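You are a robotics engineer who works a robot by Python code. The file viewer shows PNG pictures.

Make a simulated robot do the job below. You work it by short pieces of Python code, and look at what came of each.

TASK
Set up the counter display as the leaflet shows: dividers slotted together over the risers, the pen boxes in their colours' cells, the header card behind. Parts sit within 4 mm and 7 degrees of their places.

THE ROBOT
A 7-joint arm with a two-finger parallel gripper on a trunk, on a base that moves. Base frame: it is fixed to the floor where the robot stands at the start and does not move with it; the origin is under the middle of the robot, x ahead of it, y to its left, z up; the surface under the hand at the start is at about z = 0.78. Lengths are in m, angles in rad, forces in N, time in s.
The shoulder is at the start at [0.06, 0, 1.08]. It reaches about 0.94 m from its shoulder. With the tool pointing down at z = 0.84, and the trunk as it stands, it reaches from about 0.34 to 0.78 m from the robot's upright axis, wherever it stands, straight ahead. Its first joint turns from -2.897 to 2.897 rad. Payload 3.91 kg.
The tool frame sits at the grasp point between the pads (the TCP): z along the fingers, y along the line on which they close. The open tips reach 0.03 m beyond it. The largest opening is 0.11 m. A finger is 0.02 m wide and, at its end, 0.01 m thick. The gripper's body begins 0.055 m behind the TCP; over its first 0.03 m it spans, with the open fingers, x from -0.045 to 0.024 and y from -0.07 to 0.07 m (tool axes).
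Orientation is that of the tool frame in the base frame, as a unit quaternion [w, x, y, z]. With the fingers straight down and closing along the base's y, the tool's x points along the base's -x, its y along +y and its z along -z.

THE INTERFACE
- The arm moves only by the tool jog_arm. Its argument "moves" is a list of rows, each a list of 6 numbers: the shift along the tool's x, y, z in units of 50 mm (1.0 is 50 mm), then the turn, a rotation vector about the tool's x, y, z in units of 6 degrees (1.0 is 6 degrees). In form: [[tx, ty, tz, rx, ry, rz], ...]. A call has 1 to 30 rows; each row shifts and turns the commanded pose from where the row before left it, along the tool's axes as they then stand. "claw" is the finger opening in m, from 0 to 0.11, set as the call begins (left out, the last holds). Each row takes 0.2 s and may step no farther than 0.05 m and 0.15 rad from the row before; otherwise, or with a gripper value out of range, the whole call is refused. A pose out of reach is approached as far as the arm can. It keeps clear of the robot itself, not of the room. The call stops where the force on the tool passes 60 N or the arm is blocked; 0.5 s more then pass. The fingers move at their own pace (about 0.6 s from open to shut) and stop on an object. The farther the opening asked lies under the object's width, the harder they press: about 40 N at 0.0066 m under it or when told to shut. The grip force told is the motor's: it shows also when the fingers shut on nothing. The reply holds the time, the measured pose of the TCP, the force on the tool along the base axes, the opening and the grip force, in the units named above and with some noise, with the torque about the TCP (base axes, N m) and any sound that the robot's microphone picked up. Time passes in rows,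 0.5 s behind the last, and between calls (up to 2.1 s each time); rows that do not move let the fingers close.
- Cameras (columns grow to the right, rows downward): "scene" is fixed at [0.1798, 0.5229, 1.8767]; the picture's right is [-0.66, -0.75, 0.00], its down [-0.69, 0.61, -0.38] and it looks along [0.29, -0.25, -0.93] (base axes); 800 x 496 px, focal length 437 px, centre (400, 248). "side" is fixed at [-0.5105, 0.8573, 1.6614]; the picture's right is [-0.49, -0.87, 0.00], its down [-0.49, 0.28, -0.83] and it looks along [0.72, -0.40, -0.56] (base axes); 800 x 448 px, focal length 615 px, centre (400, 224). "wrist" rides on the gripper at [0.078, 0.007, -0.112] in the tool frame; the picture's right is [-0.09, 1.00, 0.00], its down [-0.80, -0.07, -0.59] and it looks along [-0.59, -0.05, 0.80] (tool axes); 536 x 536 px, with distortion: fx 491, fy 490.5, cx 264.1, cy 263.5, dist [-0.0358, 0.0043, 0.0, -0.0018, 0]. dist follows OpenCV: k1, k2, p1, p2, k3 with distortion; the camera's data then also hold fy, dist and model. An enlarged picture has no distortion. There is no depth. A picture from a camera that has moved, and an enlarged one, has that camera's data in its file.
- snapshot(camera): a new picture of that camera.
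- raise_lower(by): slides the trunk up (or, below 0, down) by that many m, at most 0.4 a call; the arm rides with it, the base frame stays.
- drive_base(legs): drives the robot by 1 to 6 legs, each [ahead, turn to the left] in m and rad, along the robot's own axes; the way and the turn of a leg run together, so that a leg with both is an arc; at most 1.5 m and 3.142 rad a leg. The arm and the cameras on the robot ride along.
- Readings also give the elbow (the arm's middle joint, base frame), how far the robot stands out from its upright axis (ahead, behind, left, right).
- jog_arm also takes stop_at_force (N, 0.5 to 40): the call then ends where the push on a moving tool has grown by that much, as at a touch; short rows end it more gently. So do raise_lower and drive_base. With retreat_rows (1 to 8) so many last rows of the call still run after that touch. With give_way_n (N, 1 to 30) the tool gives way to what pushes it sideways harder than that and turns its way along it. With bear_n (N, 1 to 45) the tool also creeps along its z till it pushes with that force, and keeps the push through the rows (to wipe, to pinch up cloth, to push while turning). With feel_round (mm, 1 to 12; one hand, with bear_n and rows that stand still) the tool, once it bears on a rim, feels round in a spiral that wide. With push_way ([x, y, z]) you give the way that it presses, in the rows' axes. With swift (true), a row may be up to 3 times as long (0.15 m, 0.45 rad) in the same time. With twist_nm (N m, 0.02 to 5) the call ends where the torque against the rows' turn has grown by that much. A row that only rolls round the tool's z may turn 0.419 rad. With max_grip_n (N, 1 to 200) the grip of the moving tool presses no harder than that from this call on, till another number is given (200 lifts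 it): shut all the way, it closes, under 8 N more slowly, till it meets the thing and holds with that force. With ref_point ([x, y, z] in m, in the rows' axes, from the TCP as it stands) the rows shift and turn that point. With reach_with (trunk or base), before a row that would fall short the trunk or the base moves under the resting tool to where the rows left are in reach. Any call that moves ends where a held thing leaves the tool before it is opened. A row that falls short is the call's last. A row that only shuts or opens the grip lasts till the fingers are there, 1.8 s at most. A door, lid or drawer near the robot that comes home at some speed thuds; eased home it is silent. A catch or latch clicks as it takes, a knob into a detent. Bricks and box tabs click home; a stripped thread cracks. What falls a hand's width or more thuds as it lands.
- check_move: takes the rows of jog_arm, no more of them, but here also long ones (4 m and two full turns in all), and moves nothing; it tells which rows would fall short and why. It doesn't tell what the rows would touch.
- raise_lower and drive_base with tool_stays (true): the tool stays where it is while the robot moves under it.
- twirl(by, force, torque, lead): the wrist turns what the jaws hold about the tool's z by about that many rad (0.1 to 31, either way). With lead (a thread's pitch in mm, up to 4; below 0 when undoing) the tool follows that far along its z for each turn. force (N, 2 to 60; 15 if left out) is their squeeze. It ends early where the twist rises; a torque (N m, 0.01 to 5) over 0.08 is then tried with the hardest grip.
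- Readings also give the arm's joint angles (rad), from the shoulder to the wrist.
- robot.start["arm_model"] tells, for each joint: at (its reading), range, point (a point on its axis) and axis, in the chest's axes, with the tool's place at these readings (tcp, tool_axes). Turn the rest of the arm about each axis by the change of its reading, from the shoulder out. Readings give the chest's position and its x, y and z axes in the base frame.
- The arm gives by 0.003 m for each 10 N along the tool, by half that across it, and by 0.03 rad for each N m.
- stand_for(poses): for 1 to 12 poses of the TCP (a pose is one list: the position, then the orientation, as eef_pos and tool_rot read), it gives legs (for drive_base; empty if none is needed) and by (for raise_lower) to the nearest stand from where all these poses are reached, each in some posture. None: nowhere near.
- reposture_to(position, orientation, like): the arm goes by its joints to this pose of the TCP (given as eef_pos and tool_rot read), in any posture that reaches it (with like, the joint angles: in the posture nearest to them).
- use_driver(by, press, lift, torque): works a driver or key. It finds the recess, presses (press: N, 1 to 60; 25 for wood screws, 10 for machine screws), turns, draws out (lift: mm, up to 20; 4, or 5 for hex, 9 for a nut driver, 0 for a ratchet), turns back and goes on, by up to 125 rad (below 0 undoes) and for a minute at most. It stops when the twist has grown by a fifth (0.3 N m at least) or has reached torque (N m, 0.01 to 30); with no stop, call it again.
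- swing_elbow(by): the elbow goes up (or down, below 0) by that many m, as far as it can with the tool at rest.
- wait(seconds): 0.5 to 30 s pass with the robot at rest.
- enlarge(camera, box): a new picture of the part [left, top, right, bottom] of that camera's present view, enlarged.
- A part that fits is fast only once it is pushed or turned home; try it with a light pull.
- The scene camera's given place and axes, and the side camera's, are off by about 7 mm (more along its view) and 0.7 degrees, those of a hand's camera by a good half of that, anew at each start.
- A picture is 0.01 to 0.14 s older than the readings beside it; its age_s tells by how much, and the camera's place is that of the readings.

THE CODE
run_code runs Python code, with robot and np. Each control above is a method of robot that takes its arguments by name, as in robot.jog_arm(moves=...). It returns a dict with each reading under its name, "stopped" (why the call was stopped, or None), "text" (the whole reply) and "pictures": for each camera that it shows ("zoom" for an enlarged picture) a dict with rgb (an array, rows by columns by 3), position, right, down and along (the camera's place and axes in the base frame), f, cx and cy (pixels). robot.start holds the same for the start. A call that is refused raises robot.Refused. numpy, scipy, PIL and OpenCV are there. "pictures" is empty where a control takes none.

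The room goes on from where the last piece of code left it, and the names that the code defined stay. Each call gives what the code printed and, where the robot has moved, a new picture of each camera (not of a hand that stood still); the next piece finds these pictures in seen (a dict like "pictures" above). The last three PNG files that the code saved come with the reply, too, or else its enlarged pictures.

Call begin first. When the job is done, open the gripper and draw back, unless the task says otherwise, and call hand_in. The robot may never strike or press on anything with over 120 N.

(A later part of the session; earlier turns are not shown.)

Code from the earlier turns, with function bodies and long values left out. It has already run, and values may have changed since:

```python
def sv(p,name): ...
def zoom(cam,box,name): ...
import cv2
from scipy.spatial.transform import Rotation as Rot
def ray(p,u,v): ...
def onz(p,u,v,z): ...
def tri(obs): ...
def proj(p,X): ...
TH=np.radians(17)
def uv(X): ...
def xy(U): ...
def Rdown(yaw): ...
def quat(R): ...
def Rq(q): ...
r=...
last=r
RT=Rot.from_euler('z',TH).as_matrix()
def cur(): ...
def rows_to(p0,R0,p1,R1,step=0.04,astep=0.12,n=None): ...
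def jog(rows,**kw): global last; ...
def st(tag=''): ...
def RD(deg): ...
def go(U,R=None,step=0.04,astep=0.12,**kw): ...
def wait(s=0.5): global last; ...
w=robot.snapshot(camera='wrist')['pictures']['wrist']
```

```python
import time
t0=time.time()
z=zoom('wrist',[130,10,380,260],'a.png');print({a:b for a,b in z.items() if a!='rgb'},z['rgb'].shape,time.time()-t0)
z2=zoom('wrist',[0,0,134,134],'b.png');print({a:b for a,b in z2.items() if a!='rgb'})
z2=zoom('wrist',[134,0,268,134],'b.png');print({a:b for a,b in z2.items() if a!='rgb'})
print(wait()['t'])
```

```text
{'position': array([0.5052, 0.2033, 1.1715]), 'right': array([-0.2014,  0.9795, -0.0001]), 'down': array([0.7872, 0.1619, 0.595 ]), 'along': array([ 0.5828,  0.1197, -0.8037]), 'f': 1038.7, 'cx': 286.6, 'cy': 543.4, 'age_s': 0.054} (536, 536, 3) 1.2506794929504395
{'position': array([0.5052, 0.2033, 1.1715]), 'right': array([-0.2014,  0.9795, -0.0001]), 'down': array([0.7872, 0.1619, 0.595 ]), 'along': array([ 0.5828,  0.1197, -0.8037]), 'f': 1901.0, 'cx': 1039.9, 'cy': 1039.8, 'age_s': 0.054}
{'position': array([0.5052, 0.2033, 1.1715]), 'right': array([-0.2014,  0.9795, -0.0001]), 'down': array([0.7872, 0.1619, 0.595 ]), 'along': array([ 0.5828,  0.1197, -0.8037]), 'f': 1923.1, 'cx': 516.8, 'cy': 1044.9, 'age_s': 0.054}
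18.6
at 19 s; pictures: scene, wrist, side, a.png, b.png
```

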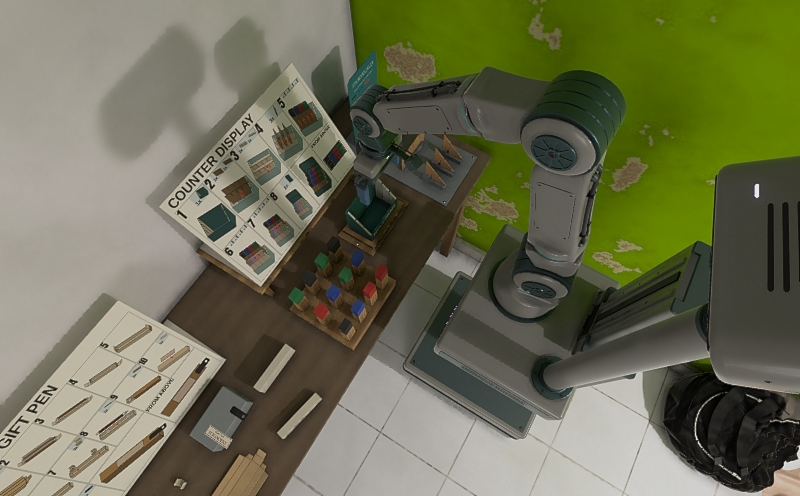

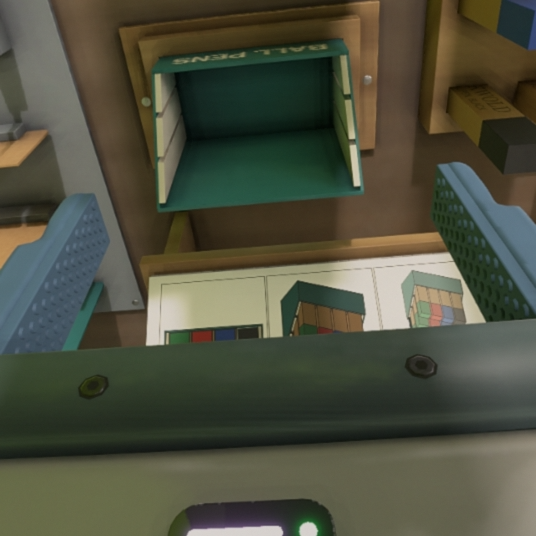

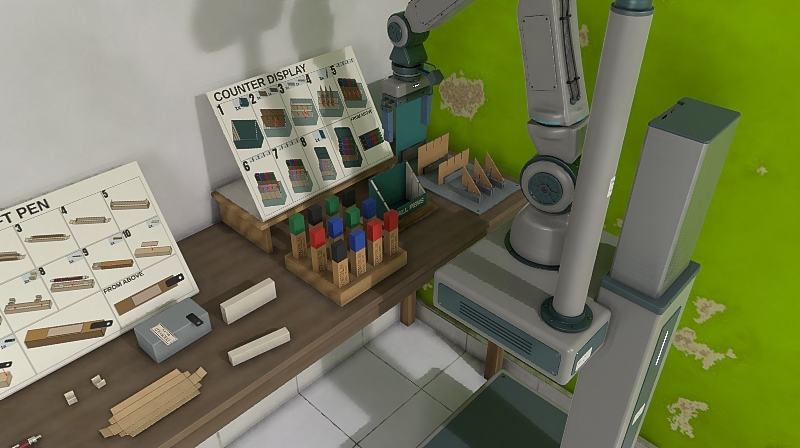

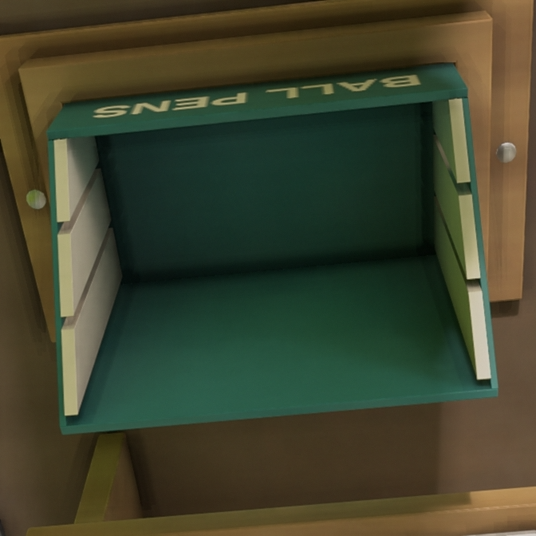

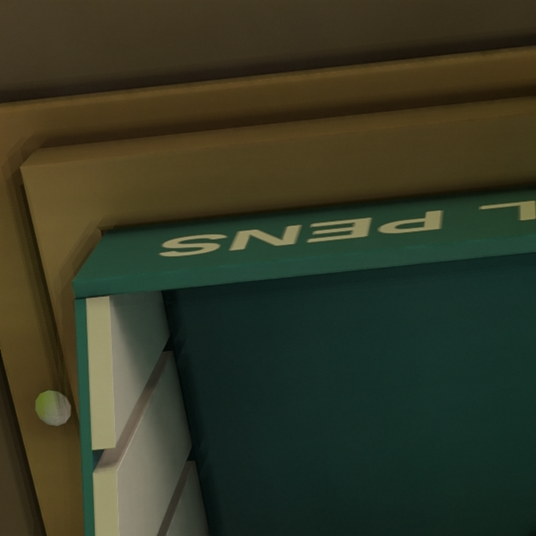

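```python
import pickle
CMD=list(cur())
def jog(rows,**kw):
    global last
    for i in range(0,len(rows),30):
        rr=[[float(x) for x in w] for w in rows[i:i+30]]
        last=robot.jog_arm(moves=rr,**kw)
        for w in rr:
            CMD[0]=CMD[0]+CMD[1]@np.array(w[:3])*0.05
            CMD[1]=CMD[1]@Rot.from_rotvec(np.array(w[3:])*np.radians(6)).as_matrix()
        if last['stopped']:
            print('STOPPED:',last['stopped']);CMD[0],CMD[1]=cur();break
    return last
def blend(a=0.3):
    p,R=cur()
    CMD[0]=CMD[0]+a*(p-CMD[0])
    CMD[1]=CMD[1]@Rot.from_rotvec(a*Rot.from_matrix(CMD[1].T@R).as_rotvec()).as_matrix()
def go(U,R=None,step=0.04,astep=0.12,n=None,**kw):
    if R is None: R=CMD[1]
    return jog(rows_to(CMD[0],CMD[1],xy(U),R,step,astep,n),**kw)
def mosaic(x0=0,y0=0,x1=536,y1=350,s=3):
    T=536/s
    F=491*s;W=int((x1-x0)*s);H=int((y1-y0)*s);cx=(264-x0)*s;cy=(264-y0)*s
    img=np.zeros((H,W,3),np.float32);wt=np.zeros((H,W),np.float32)
    nx=int(np.ceil((x1-x0)/T-1e-6));ny=int(np.ceil((y1-y0)/T-1e-6));ps=[]
    for j in range(ny):
        for i in range(nx):
            a=x0+(x1-x0)*i/nx;b=x0+(x1-x0)*(i+1)/nx;c=y0+(y1-y0)*j/ny;d=y0+(y1-y0)*(j+1)/ny
            z=robot.enlarge(camera='wrist',box=[int(max(0,a-5)),int(max(0,c-5)),int(min(536,b+5)),int(min(536,d+5))])['pictures']['zoom'];ps.append(z)
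            k=F/z['f'];M=np.array([[k,0,cx-k*z['cx']],[0,k,cy-k*z['cy']]])
            h,w=z['rgb'].shape[:2]
            m=np.minimum.outer(np.minimum(np.arange(h),np.arange(h)[::-1]),np.minimum(np.arange(w),np.arange(w)[::-1])).clip(0,20).astype(np.float32)
            m=cv2.warpAffine(m,M,(W,H))
            img+=cv2.warpAffine(z['rgb'].astype(np.float32),M,(W,H),flags=cv2.INTER_CUBIC,borderMode=cv2.BORDER_REPLICATE)*m[...,None];wt+=m
    img=(img/np.maximum(wt,1e-6)[...,None]).clip(0,255).astype(np.uint8)
    p={k:np.mean([np.array(z[k],float) for z in ps],0) for k in ('position','right','down','along')}
    p.update(rgb=img,f=F,cx=cx,cy=cy,tool=cur(),gap=last['finger_gap'])
    return p
V={}
def view(name,U=None,R=None,**kw):
    if U is not None: go(U,R)
    wait(1.0);wait(0.5);
    if U is not None: blend()
    V[name]=mosaic(**kw);st(name);return V[name]
view('t0');sv(V['t0'],'a.png')
view('t1',(0.62,0.0,1.06),RD(45))
view('t2',(0.645,0.0,1.04),RD(90));sv(V['t1'],'b.png');sv(V['t2'],'c.png');print(last['text'])
```

```text
t0 U [0.6193 0.0395 1.0598] yaw -0.32 z [ 0.  0. -1.] F [ 0.3533 -0.2126  0.4   ] gap 0.11 grip 0.0
t1 U [0.6205 0.001  1.0612] yaw 45.01 z [ 0.0048 -0.0029 -1.    ] F [ 0.1169  0.3825 -0.4   ] gap 0.11 grip 0.1
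t2 U [0.6449 0.0017 1.0401] yaw 89.99 z [-0.0012  0.0016 -1.    ] F [ 0.1035 -0.3454  0.8   ] gap 0.11 grip 0.0
t: 26.7
eef_pos: [0.6162, 0.1902, 1.0401]
tool_rot: [0.0, 0.804, -0.595, -0.001]
ft_force: [0.2, -0.3, 0.8]
mean force: [0.24, 0.09, -0.09]
ft_torque: [-0.01, 0.01, 0.04]
finger_gap: 0.11
gripper_force: 0.0
joint angles: [0.084, 0.241, -0.038, 2.025, 0.012, 0.876, -1.698]
elbow: [0.3289, 0.1374, 1.4389]
trunk travel left (down, up): [-0.525, 0.085]
robot x, y, heading: [0.149, 0.096, 0.295]
stands out: [0.547, 0.25, 0.261, 0.258]
chest position: [0.1463, 0.0953, 1.0793]
chest axes: [[0.9557, 0.2943, 0.0], [-0.2943, 0.9557, -0.0001], [0.0, 0.0001, 1.0]]
at 27 s; pictures: scene, wrist, side, a.png, b.png, c.png
```

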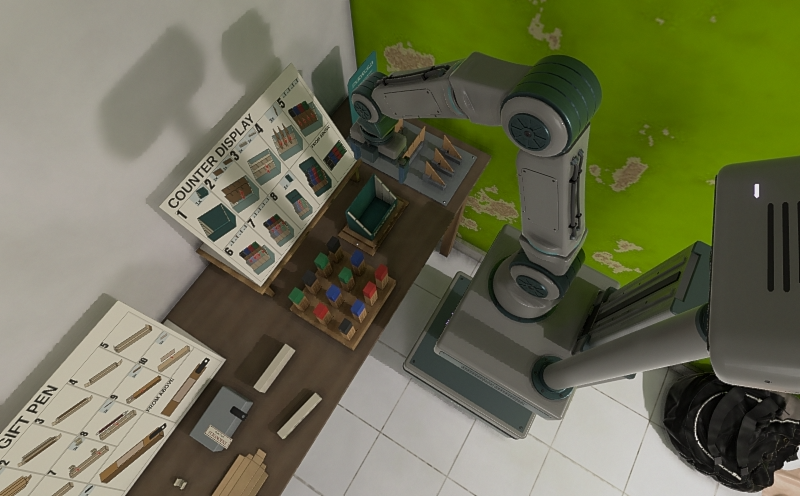

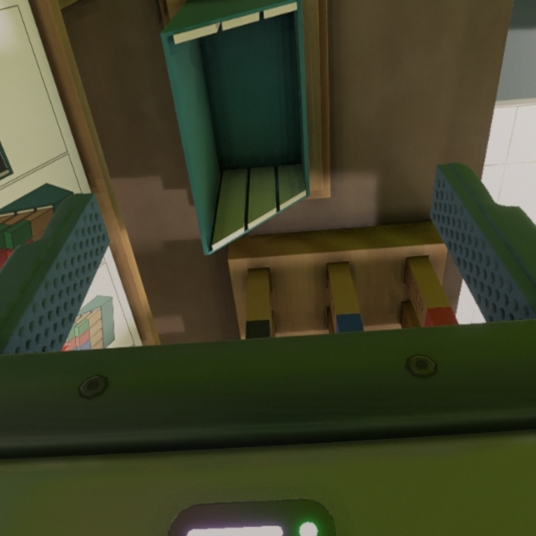

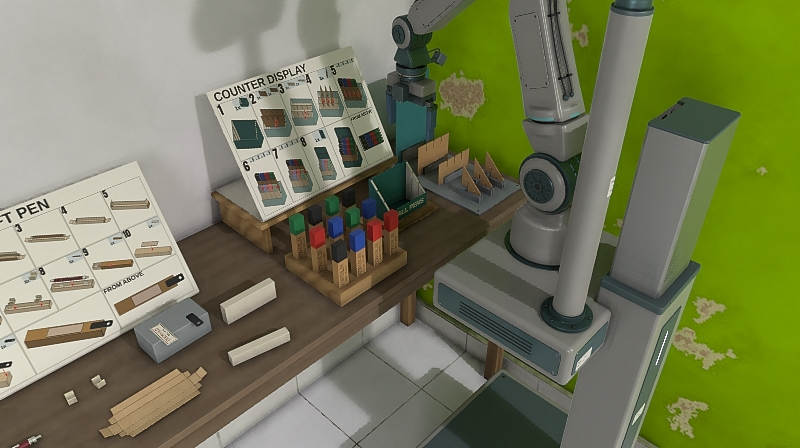

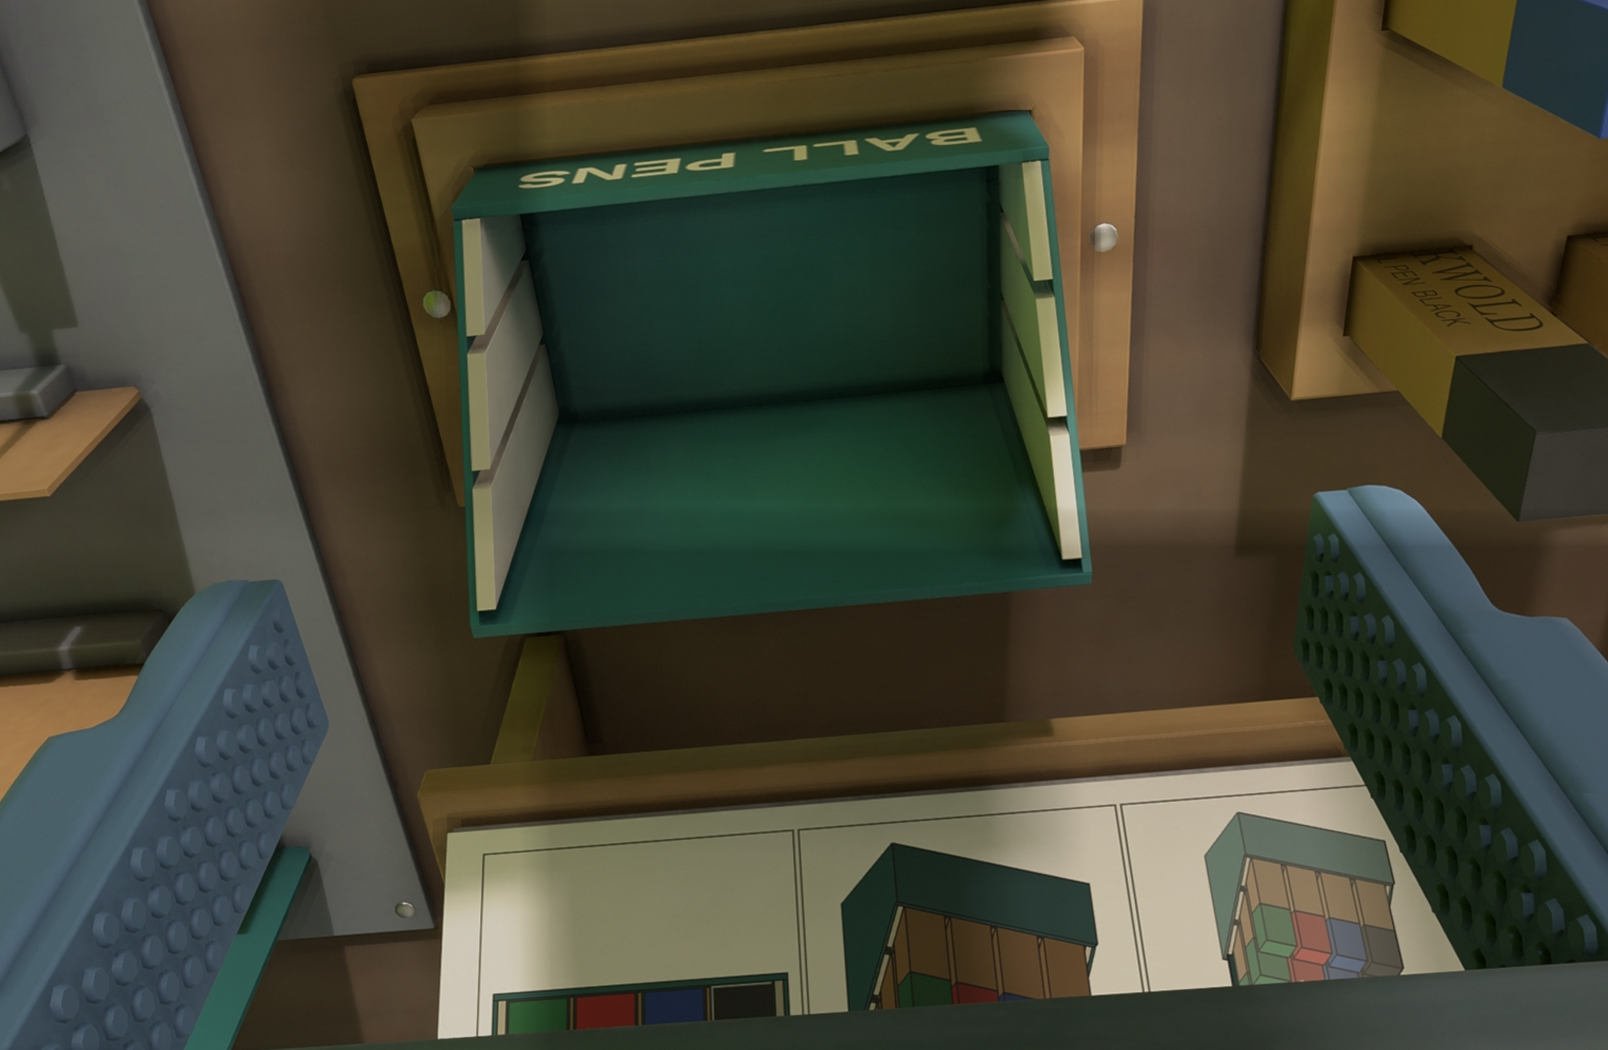

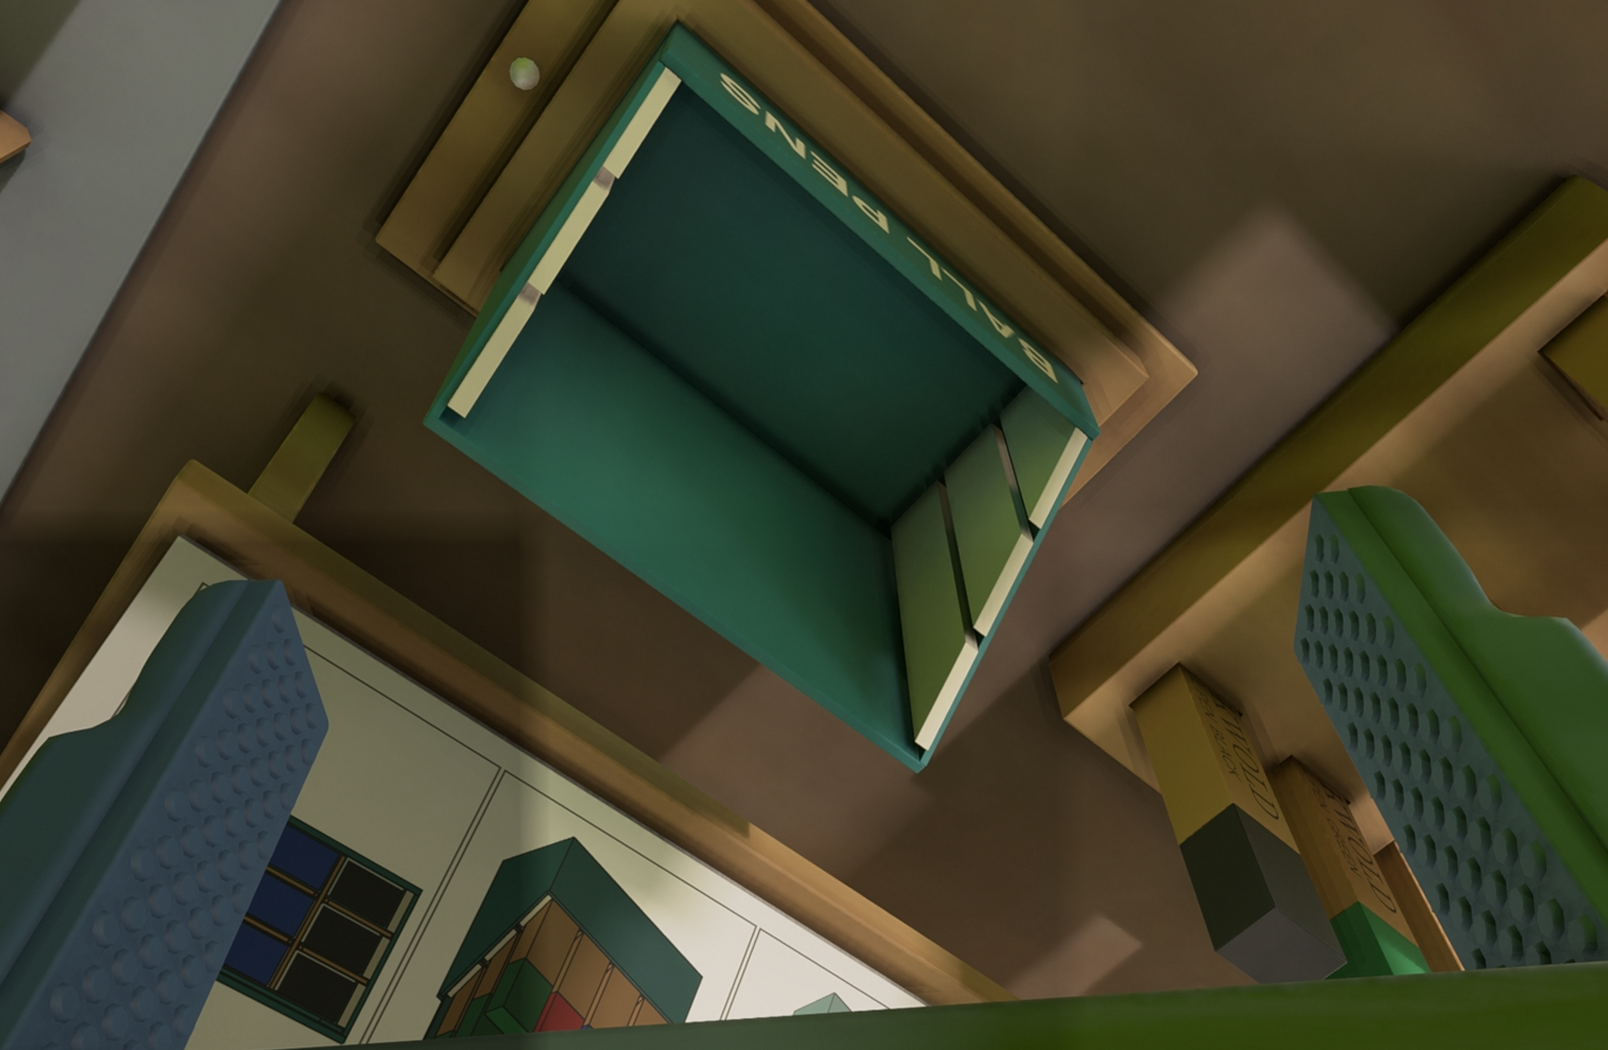

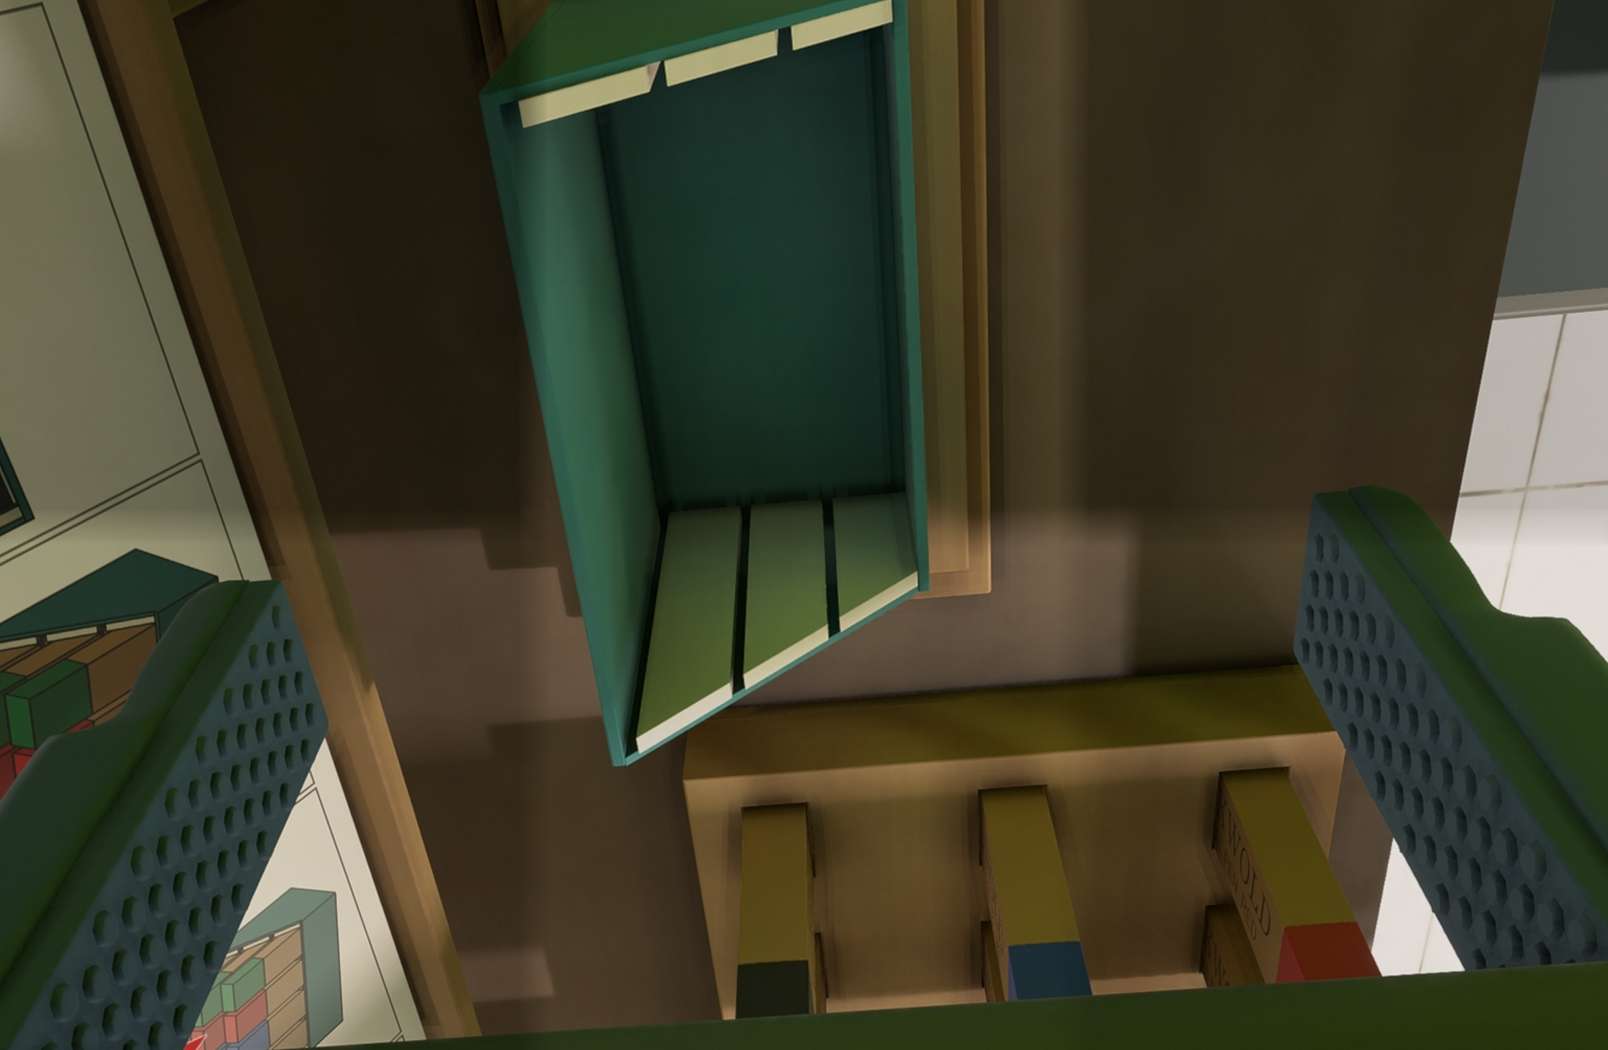

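```python
def tilt(R,rx=0,ry=0): return R@Rot.from_rotvec(np.radians([rx,ry,0])).as_matrix()
view('t3',(0.645,-0.005,0.985),RD(90))
go((0.62,0.0,1.04),RD(90))
view('t4',(0.60,0.04,1.0),tilt(RD(0),0,18))
go((0.62,0.08,1.05),RD(-45))
view('t5',(0.645,0.085,1.0),RD(-90))
sv(V['t3'],'a.png');sv(V['t4'],'b.png');sv(V['t5'],'c.png')
```

```text
t3 U [ 0.6458 -0.005   0.9839] yaw 89.99 z [-0.0012  0.0016 -1.    ] F [-0.7784 -0.494   0.3   ] gap 0.11 grip 0.0
t4 U [0.6    0.0399 1.0001] yaw 0.11 z [-0.3076 -0.0003 -0.9515] F [-0.1992  0.3746  0.1   ] gap 0.11 grip 0.1
t5 U [0.6444 0.085  0.9992] yaw -89.75 z [ 0.0008 -0.0044 -1.    ] F [0.1169 0.3825 0.4   ] gap 0.11 grip 0.0
at 40 s; pictures: scene, wrist, side, a.png, b.png, c.png
```

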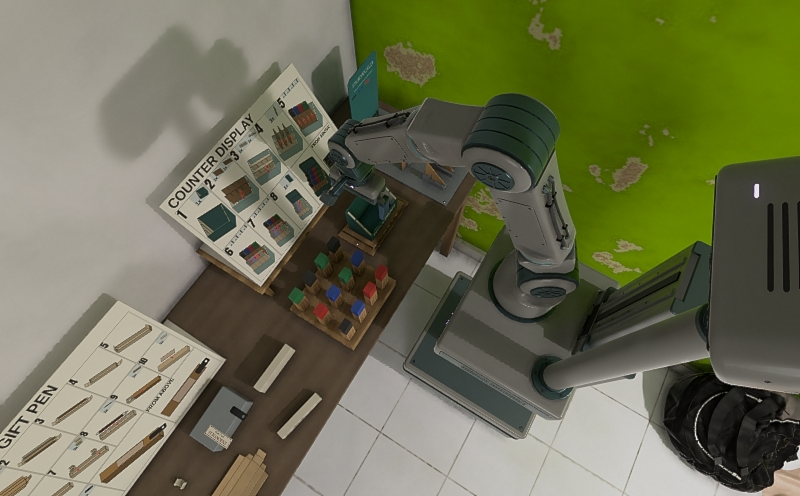

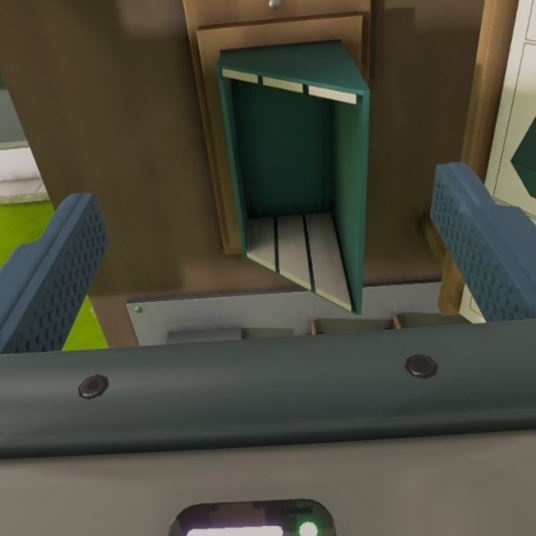

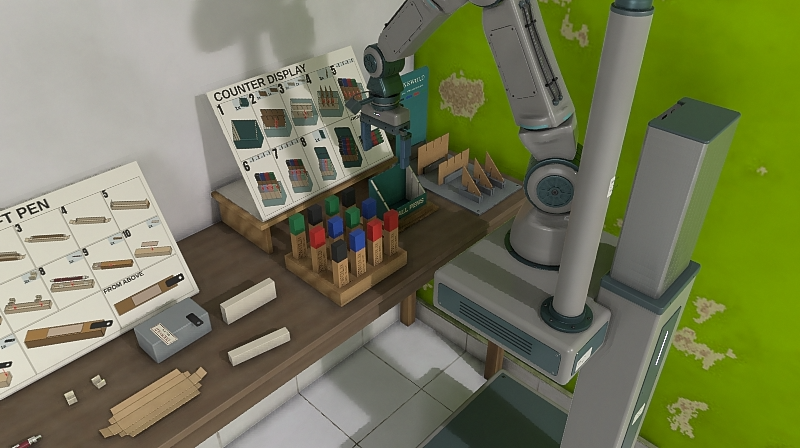

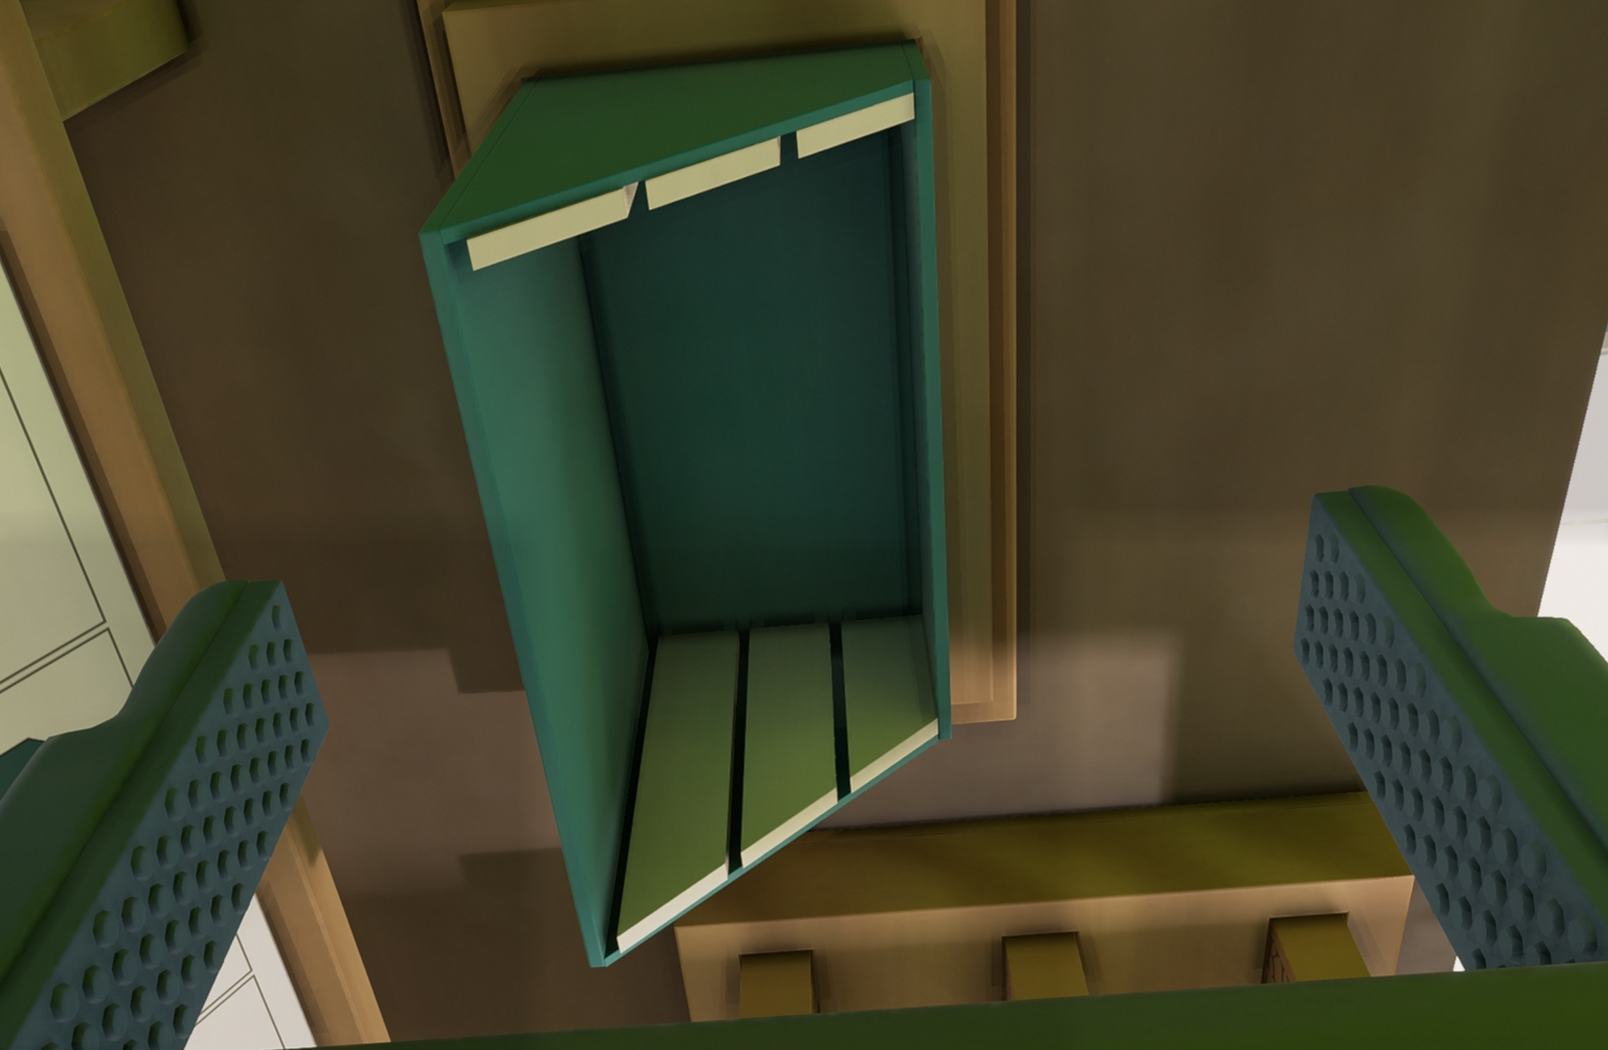

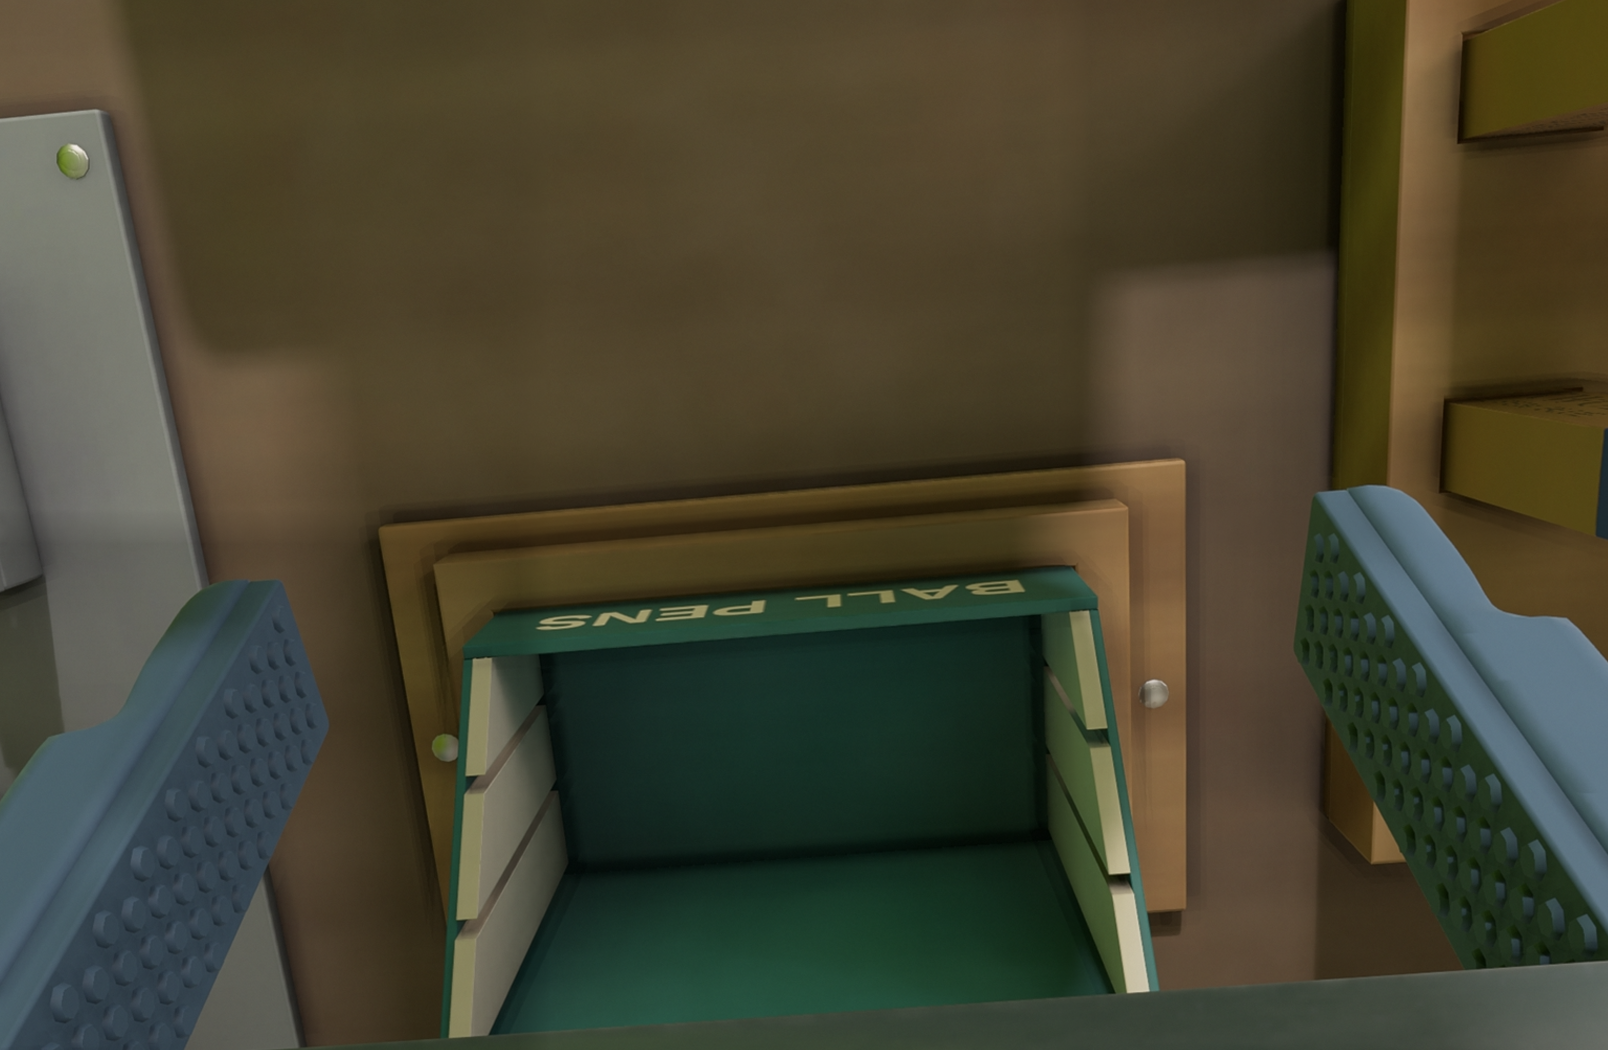

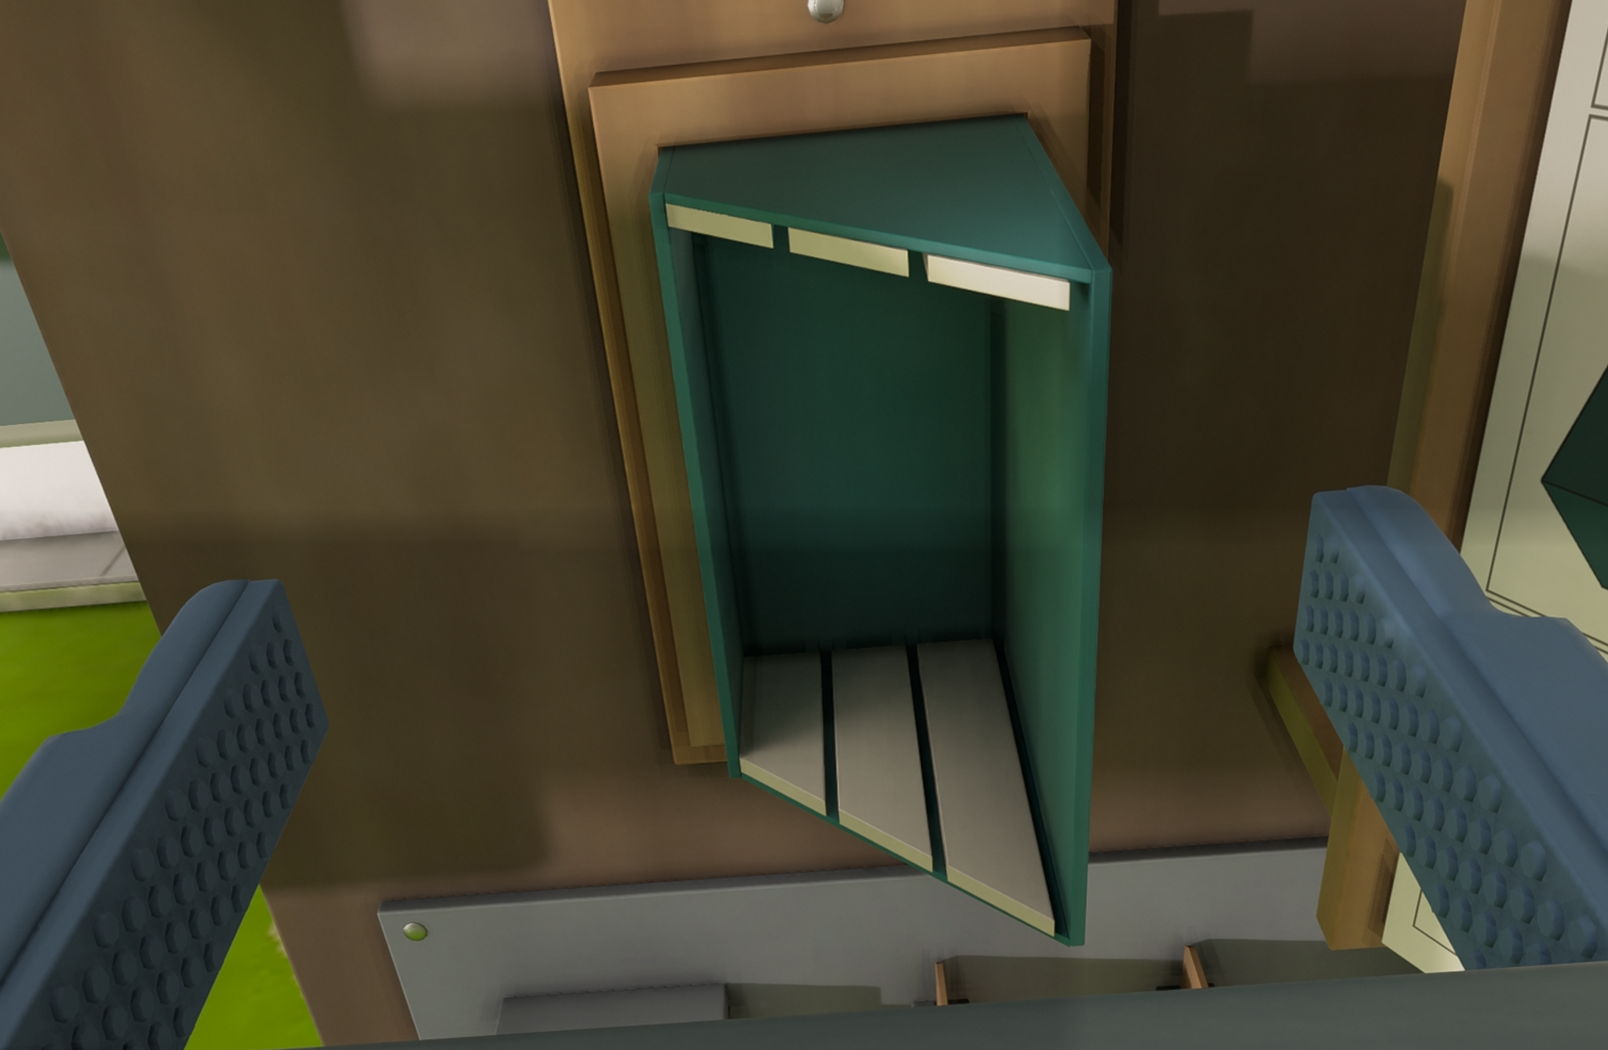

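```python
from scipy.optimize import least_squares
OBS={
't0':dict(R1b=(481,334),R2f=(485,347),R2b=(490,468),R3f=(492,485),R3b=(496,609),R3o=(478,611),R1f=(479,219),L1f=(1023,162),L1b=(1034,280),L2f=(1036,293),L2b=(1048,417),L3f=(1048,433),L3b=(1062,559),L3o=(1081,558),BR=(472,638),BL=(1091,583),sL=(1105,237),sR=(436,303)),
't1':dict(R1f=(681,80),R1b=(618,178),R2f=(609,194),R2b=(543,294),R3f=(534,310),R3b=(464,418),R3o=(447,406),L1f=(1076,428),L1b=(1029,519),L2f=(1021,533),L2b=(973,628),L3f=(966,643),L3b=(915,742),L3o=(928,751),BR=(424,424),BL=(919,773),sR=(524,73)),
't2':dict(R3b=(523,127),R3o=(518,101),R3f=(650,90),R2b=(667,86),R2f=(777,54),R1b=(793,50),R1f=(892,22),L3b=(637,739),L3o=(638,753),L3f=(732,684),L2b=(744,677),L2f=(828,626),L1b=(839,619),L1f=(917,572),BR=(480,94),BL=(613,766)),
't3':dict(R3b=(473,270),R3o=(467,240),R3f=(628,218),R2b=(650,210),R2f=(780,164),R1b=(799,158),R1f=(913,118),L3b=(618,937),L3o=(620,952),L3f=(727,864),L2b=(742,854),L2f=(837,790),L1b=(850,781),L1f=(937,720),BR=(420,234),BL=(591,967)),
't4':dict(R1f=(491,658),R1b=(485,774),R2f=(484,791),R2b=(477,918),R3f=(476,937),L1f=(1070,612),L1b=(1088,729),L2f=(1091,743),L2b=(1110,874),L3f=(1111,889),sL=(1154,693),sR=(445,747),sP=(73,161)),
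't5':dict(L1f=(668,226),L1b=(773,248),L2f=(790,252),L2b=(908,277),L3f=(928,281),L3b=(1069,310),L3o=(1069,283),R1f=(741,759),R1b=(825,803),R2f=(839,811),R2b=(932,858),R3f=(947,866),R3b=(1053,920),R3o=(1054,935),BL=(1111,267),BR=(1084,945),sP=(415,932),sL=(826,5))}
def camR(p):
    M=np.stack([p['right'],p['down'],p['along']],1);u,_,vt=np.linalg.svd(M);return u@vt
DC=np.zeros(6)
def cor(p,d=None):
    if d is None: d=DC
    R=camR(p);q=dict(p);R2=R@Rot.from_rotvec(d[3:6]).as_matrix()
    q['position']=np.array(p['position'])+R@d[:3];q['right'],q['down'],q['along']=R2.T
    return q
def pj(p,X):
    X=np.atleast_2d(X)-p['position'];z=X@p['along']
    return np.stack([p['cx']+p['f']*(X@p['right'])/z,p['cy']+p['f']*(X@p['down'])/z],1)
def BA(OBS,sp=0.00015,sr=0.0004):
    names=sorted({k for o in OBS.values() for k in o});vs=list(OBS)
    names=[n for n in names if sum(n in o for o in OBS.values())>1]
    X0=np.array([tri([(cor(V[v]),*OBS[v][n]) for v in vs if n in OBS[v]])[0] for n in names])
    def res(x):
        d=x[:6];E=x[6:6+6*len(vs)].reshape(-1,6);X=x[6+6*len(vs):].reshape(-1,3);out=[d[:3]/0.005,d[3:]/0.01,(E[:,:3]/sp).ravel(),(E[:,3:]/sr).ravel()]
        for i,v in enumerate(vs):
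            c=cor(V[v],d+E[i]);ns=[n for n in OBS[v] if n in names]
            out.append((pj(c,X[[names.index(n) for n in ns]])-np.array([OBS[v][n] for n in ns])).ravel())
        return np.concatenate(out)
    s=least_squares(res,np.r_[DC,np.zeros(6*len(vs)),X0.ravel()],x_scale=1e-3,loss='soft_l1')
    cov=np.linalg.inv(s.jac.T@s.jac)
    print('d',s.x[:6]*1000,'sd',np.sqrt(np.diag(cov))[:6]*1000,'rms',np.sqrt(np.mean(s.fun[6+6*len(vs):]**2)))
    print(s.x[6:6+6*len(vs)].reshape(-1,6)*1000)
    return s.x[:6],dict(zip(names,s.x[6+6*len(vs):].reshape(-1,3)))
DC,PT=BA(OBS)
for n in PT: print(n,uv(PT[n]))
for v in V:
    p,R=V[v]['tool'];print(v,R.T@(V[v]['position']-p),Rot.from_matrix(R.T@camR(V[v])).as_rotvec())
```

```text
d [-0.2753 -2.0371 -3.1689  2.7268  0.0166  6.9235] sd [0.5768 0.7424 0.9231 1.862  2.4226 3.4814] rms 0.8533144704477051
[[ 0.2528  0.0623 -0.024  -0.1903  0.2458  0.0703]
 [-0.4137  0.1232  0.129  -0.4935 -0.4345 -0.1801]
 [ 0.0095 -0.103   0.0506  0.2888  0.0271 -0.0352]
 [ 0.2972 -0.0078 -0.5077  0.0481  0.4455  0.0653]
 [-0.0516 -0.0247  0.0745  0.0646 -0.0711  0.1951]
 [-0.0994 -0.0387 -0.0498  0.1508 -0.1875 -0.1039]]
BL [0.6936 0.0964 0.8962]
BR [ 0.693  -0.0362  0.8968]
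L1b [0.6435 0.0907 0.8516]
L1f [0.6239 0.0908 0.8319]
L2b [0.6654 0.0905 0.8737]
L2f [0.6462 0.0907 0.8543]
L3b [0.6877 0.0904 0.8954]
L3f [0.6682 0.0905 0.8762]
L3o [0.6879 0.0943 0.8952]
R1b [ 0.643  -0.0303  0.8515]
R1f [ 0.6236 -0.0302  0.832 ]
R2b [ 0.6651 -0.0303  0.8733]
R2f [ 0.6459 -0.0303  0.8541]
R3b [ 0.6874 -0.0304  0.8952]
R3f [ 0.668  -0.0303  0.8761]
R3o [ 0.6874 -0.0343  0.8952]
sL [0.656  0.1175 0.7847]
sP [ 0.5148 -0.1179  0.7837]
sR [ 0.6554 -0.0573  0.7842]
t0 [ 0.0769  0.0069 -0.1117] [-0.4821 -0.5269  1.5971]
t1 [ 0.0782  0.0059 -0.1112] [-0.481  -0.5259  1.5973]
t2 [ 0.0788  0.0051 -0.1119] [-0.4795 -0.5252  1.5971]
t3 [ 0.0782  0.0059 -0.1111] [-0.4796 -0.5273  1.5964]
t4 [ 0.0769  0.0066 -0.1126] [-0.4828 -0.5266  1.5968]
t5 [ 0.0772  0.0089 -0.1128] [-0.4792 -0.5274  1.5984]
at 40 s; pictures: none, as the robot has not moved
```

```python
CT=np.array([0.0778,0.007,-0.1119]);CR=Rot.from_rotvec([-0.4805,-0.5265,1.5971]).as_matrix()
print('given');_=BA(OBS,0.001,0.0005)
Vs={k:dict(v) for k,v in V.items()}
for k in V:
    p,R=V[k]['tool'];V[k]['position']=p+R@CT
print('eef pos, given axes');_=BA(OBS,0.001,0.0005)
for k in V:
    p,R=V[k]['tool'];V[k]['right'],V[k]['down'],V[k]['along']=(R@CR).T
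print('eef pos+rot');_=BA(OBS,0.001,0.0005)
V.update(Vs)
for k in V:
    p,R=V[k]['tool'];print(k,uv(V[k]['position']-p-R@CT)*1000, uv(V[k]['position']-p-camR(V[k])@CR.T@CT)*1000)
for i in range(4):
    wait(2);w=robot.snapshot(camera='wrist')['pictures']['wrist'];print(last['eef_pos'],w['position'],w['right'],w['along'],last['tool_rot'],last['joint angles'])
```

```text
given
d [-1.1597 -1.2686 -2.5564  6.8531  4.2179  1.1393] sd [0.901  2.0914 3.1452 2.4845 3.3502 5.1013] rms 0.7867852750510758
[[ 0.5379  0.1025  0.0228 -0.0977 -0.0626  0.0028]
 [-0.5209  0.2903  0.5881 -0.1273 -0.0065  0.0359]
 [ 0.1361 -0.1954  0.1722  0.0518  0.0138 -0.0129]
 [ 0.5375 -0.0907 -1.0111  0.0826  0.0363  0.0862]
 [-0.3792 -0.006   0.428   0.0201 -0.0195  0.0728]
 [-0.3268 -0.1433 -0.5368  0.0815  0.0481 -0.1927]]
eef pos, given axes
d [-0.9885 -1.9792 -3.1142  7.2701  4.3891  0.6163] sd [0.9154 2.0866 3.1726 2.5002 3.3472 5.1039] rms 0.7868637611153084
[[ 0.8565 -0.0075 -0.1085 -0.0802 -0.0517  0.0226]
 [-0.4149 -0.3947  0.4648 -0.0775 -0.014   0.066 ]
 [-0.4624 -0.0074  0.0199  0.0394 -0.0126 -0.0388]
 [ 0.7167 -0.1429 -0.0054  0.0828  0.0367  0.0783]
 [-0.3503  0.027   0.3194  0.0163 -0.0222  0.077 ]
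 [-0.1397  0.4666 -1.0943  0.0334  0.0744 -0.2198]]
eef pos+rot
d [-0.9256 -0.8846 -3.7176  9.7539  4.4395 -0.0579] sd [0.9501 2.0961 3.3087 2.5239 3.328  5.1324] rms 0.7875581643748503
[[ 1.0355  0.3614  0.1534 -0.141  -0.0297 -0.0043]
 [-0.1878 -0.3664  0.4099 -0.058  -0.0086  0.1733]
 [-0.3769 -0.4043 -0.0262  0.1353  0.1025 -0.1367]
 [ 0.5261 -0.2342 -0.099   0.0632  0.0569 -0.0415]
 [-0.113   0.1445  0.2757 -0.0282  0.0151  0.0394]
 [-0.6969  0.4752 -1.2945  0.0458 -0.1275 -0.0257]]
t0 [ 0.9315 -0.1515 -0.2   ] [ 1.079  -0.0708 -0.1027]
t1 [ 0.5309 -1.0422 -0.6533] [ 0.4734 -0.9849 -0.6589]
t2 [ 1.8637 -1.0069  0.0169] [ 1.8216 -1.1688 -0.0984]
t3 [ 1.1199 -0.3612 -0.7831] [ 1.2331 -0.3656 -0.7791]
t4 [ 1.0305 -0.4134  0.3934] [ 1.2358 -0.2413  0.447 ]
t5 [ 1.9133 -0.6086  0.9387] [ 1.6912 -0.556   0.9151]
[0.5914, 0.2697, 0.9992] [0.5768 0.3464 1.1117] [ 0.9778  0.2094 -0.0007] [ 0.1245 -0.5841 -0.802 ] [0.002, 0.593, 0.805, -0.001] [-0.466, 0.33, -0.445, 2.073, 0.194, 0.778, 1.473]
[0.5914, 0.2697, 0.9992] [0.5768 0.3465 1.1117] [ 0.9778  0.2094 -0.0007] [ 0.1245 -0.5841 -0.802 ] [0.002, 0.593, 0.805, -0.001] [-0.466, 0.33, -0.445, 2.073, 0.194, 0.778, 1.473]
[0.5914, 0.2697, 0.9992] [0.5768 0.3465 1.1117] [ 0.9778  0.2094 -0.0007] [ 0.1245 -0.5841 -0.802 ] [0.002, 0.593, 0.805, -0.001] [-0.466, 0.33, -0.445, 2.073, 0.194, 0.778, 1.473]
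[0.5914, 0.2697, 0.9992] [0.5768 0.3465 1.1117] [ 0.9778  0.2094 -0.0007] [ 0.1245 -0.5841 -0.802 ] [0.002, 0.593, 0.805, -0.001] [-0.466, 0.33, -0.445, 2.073, 0.194, 0.778, 1.473]
at 48 s; pictures: scene, wrist, side
```

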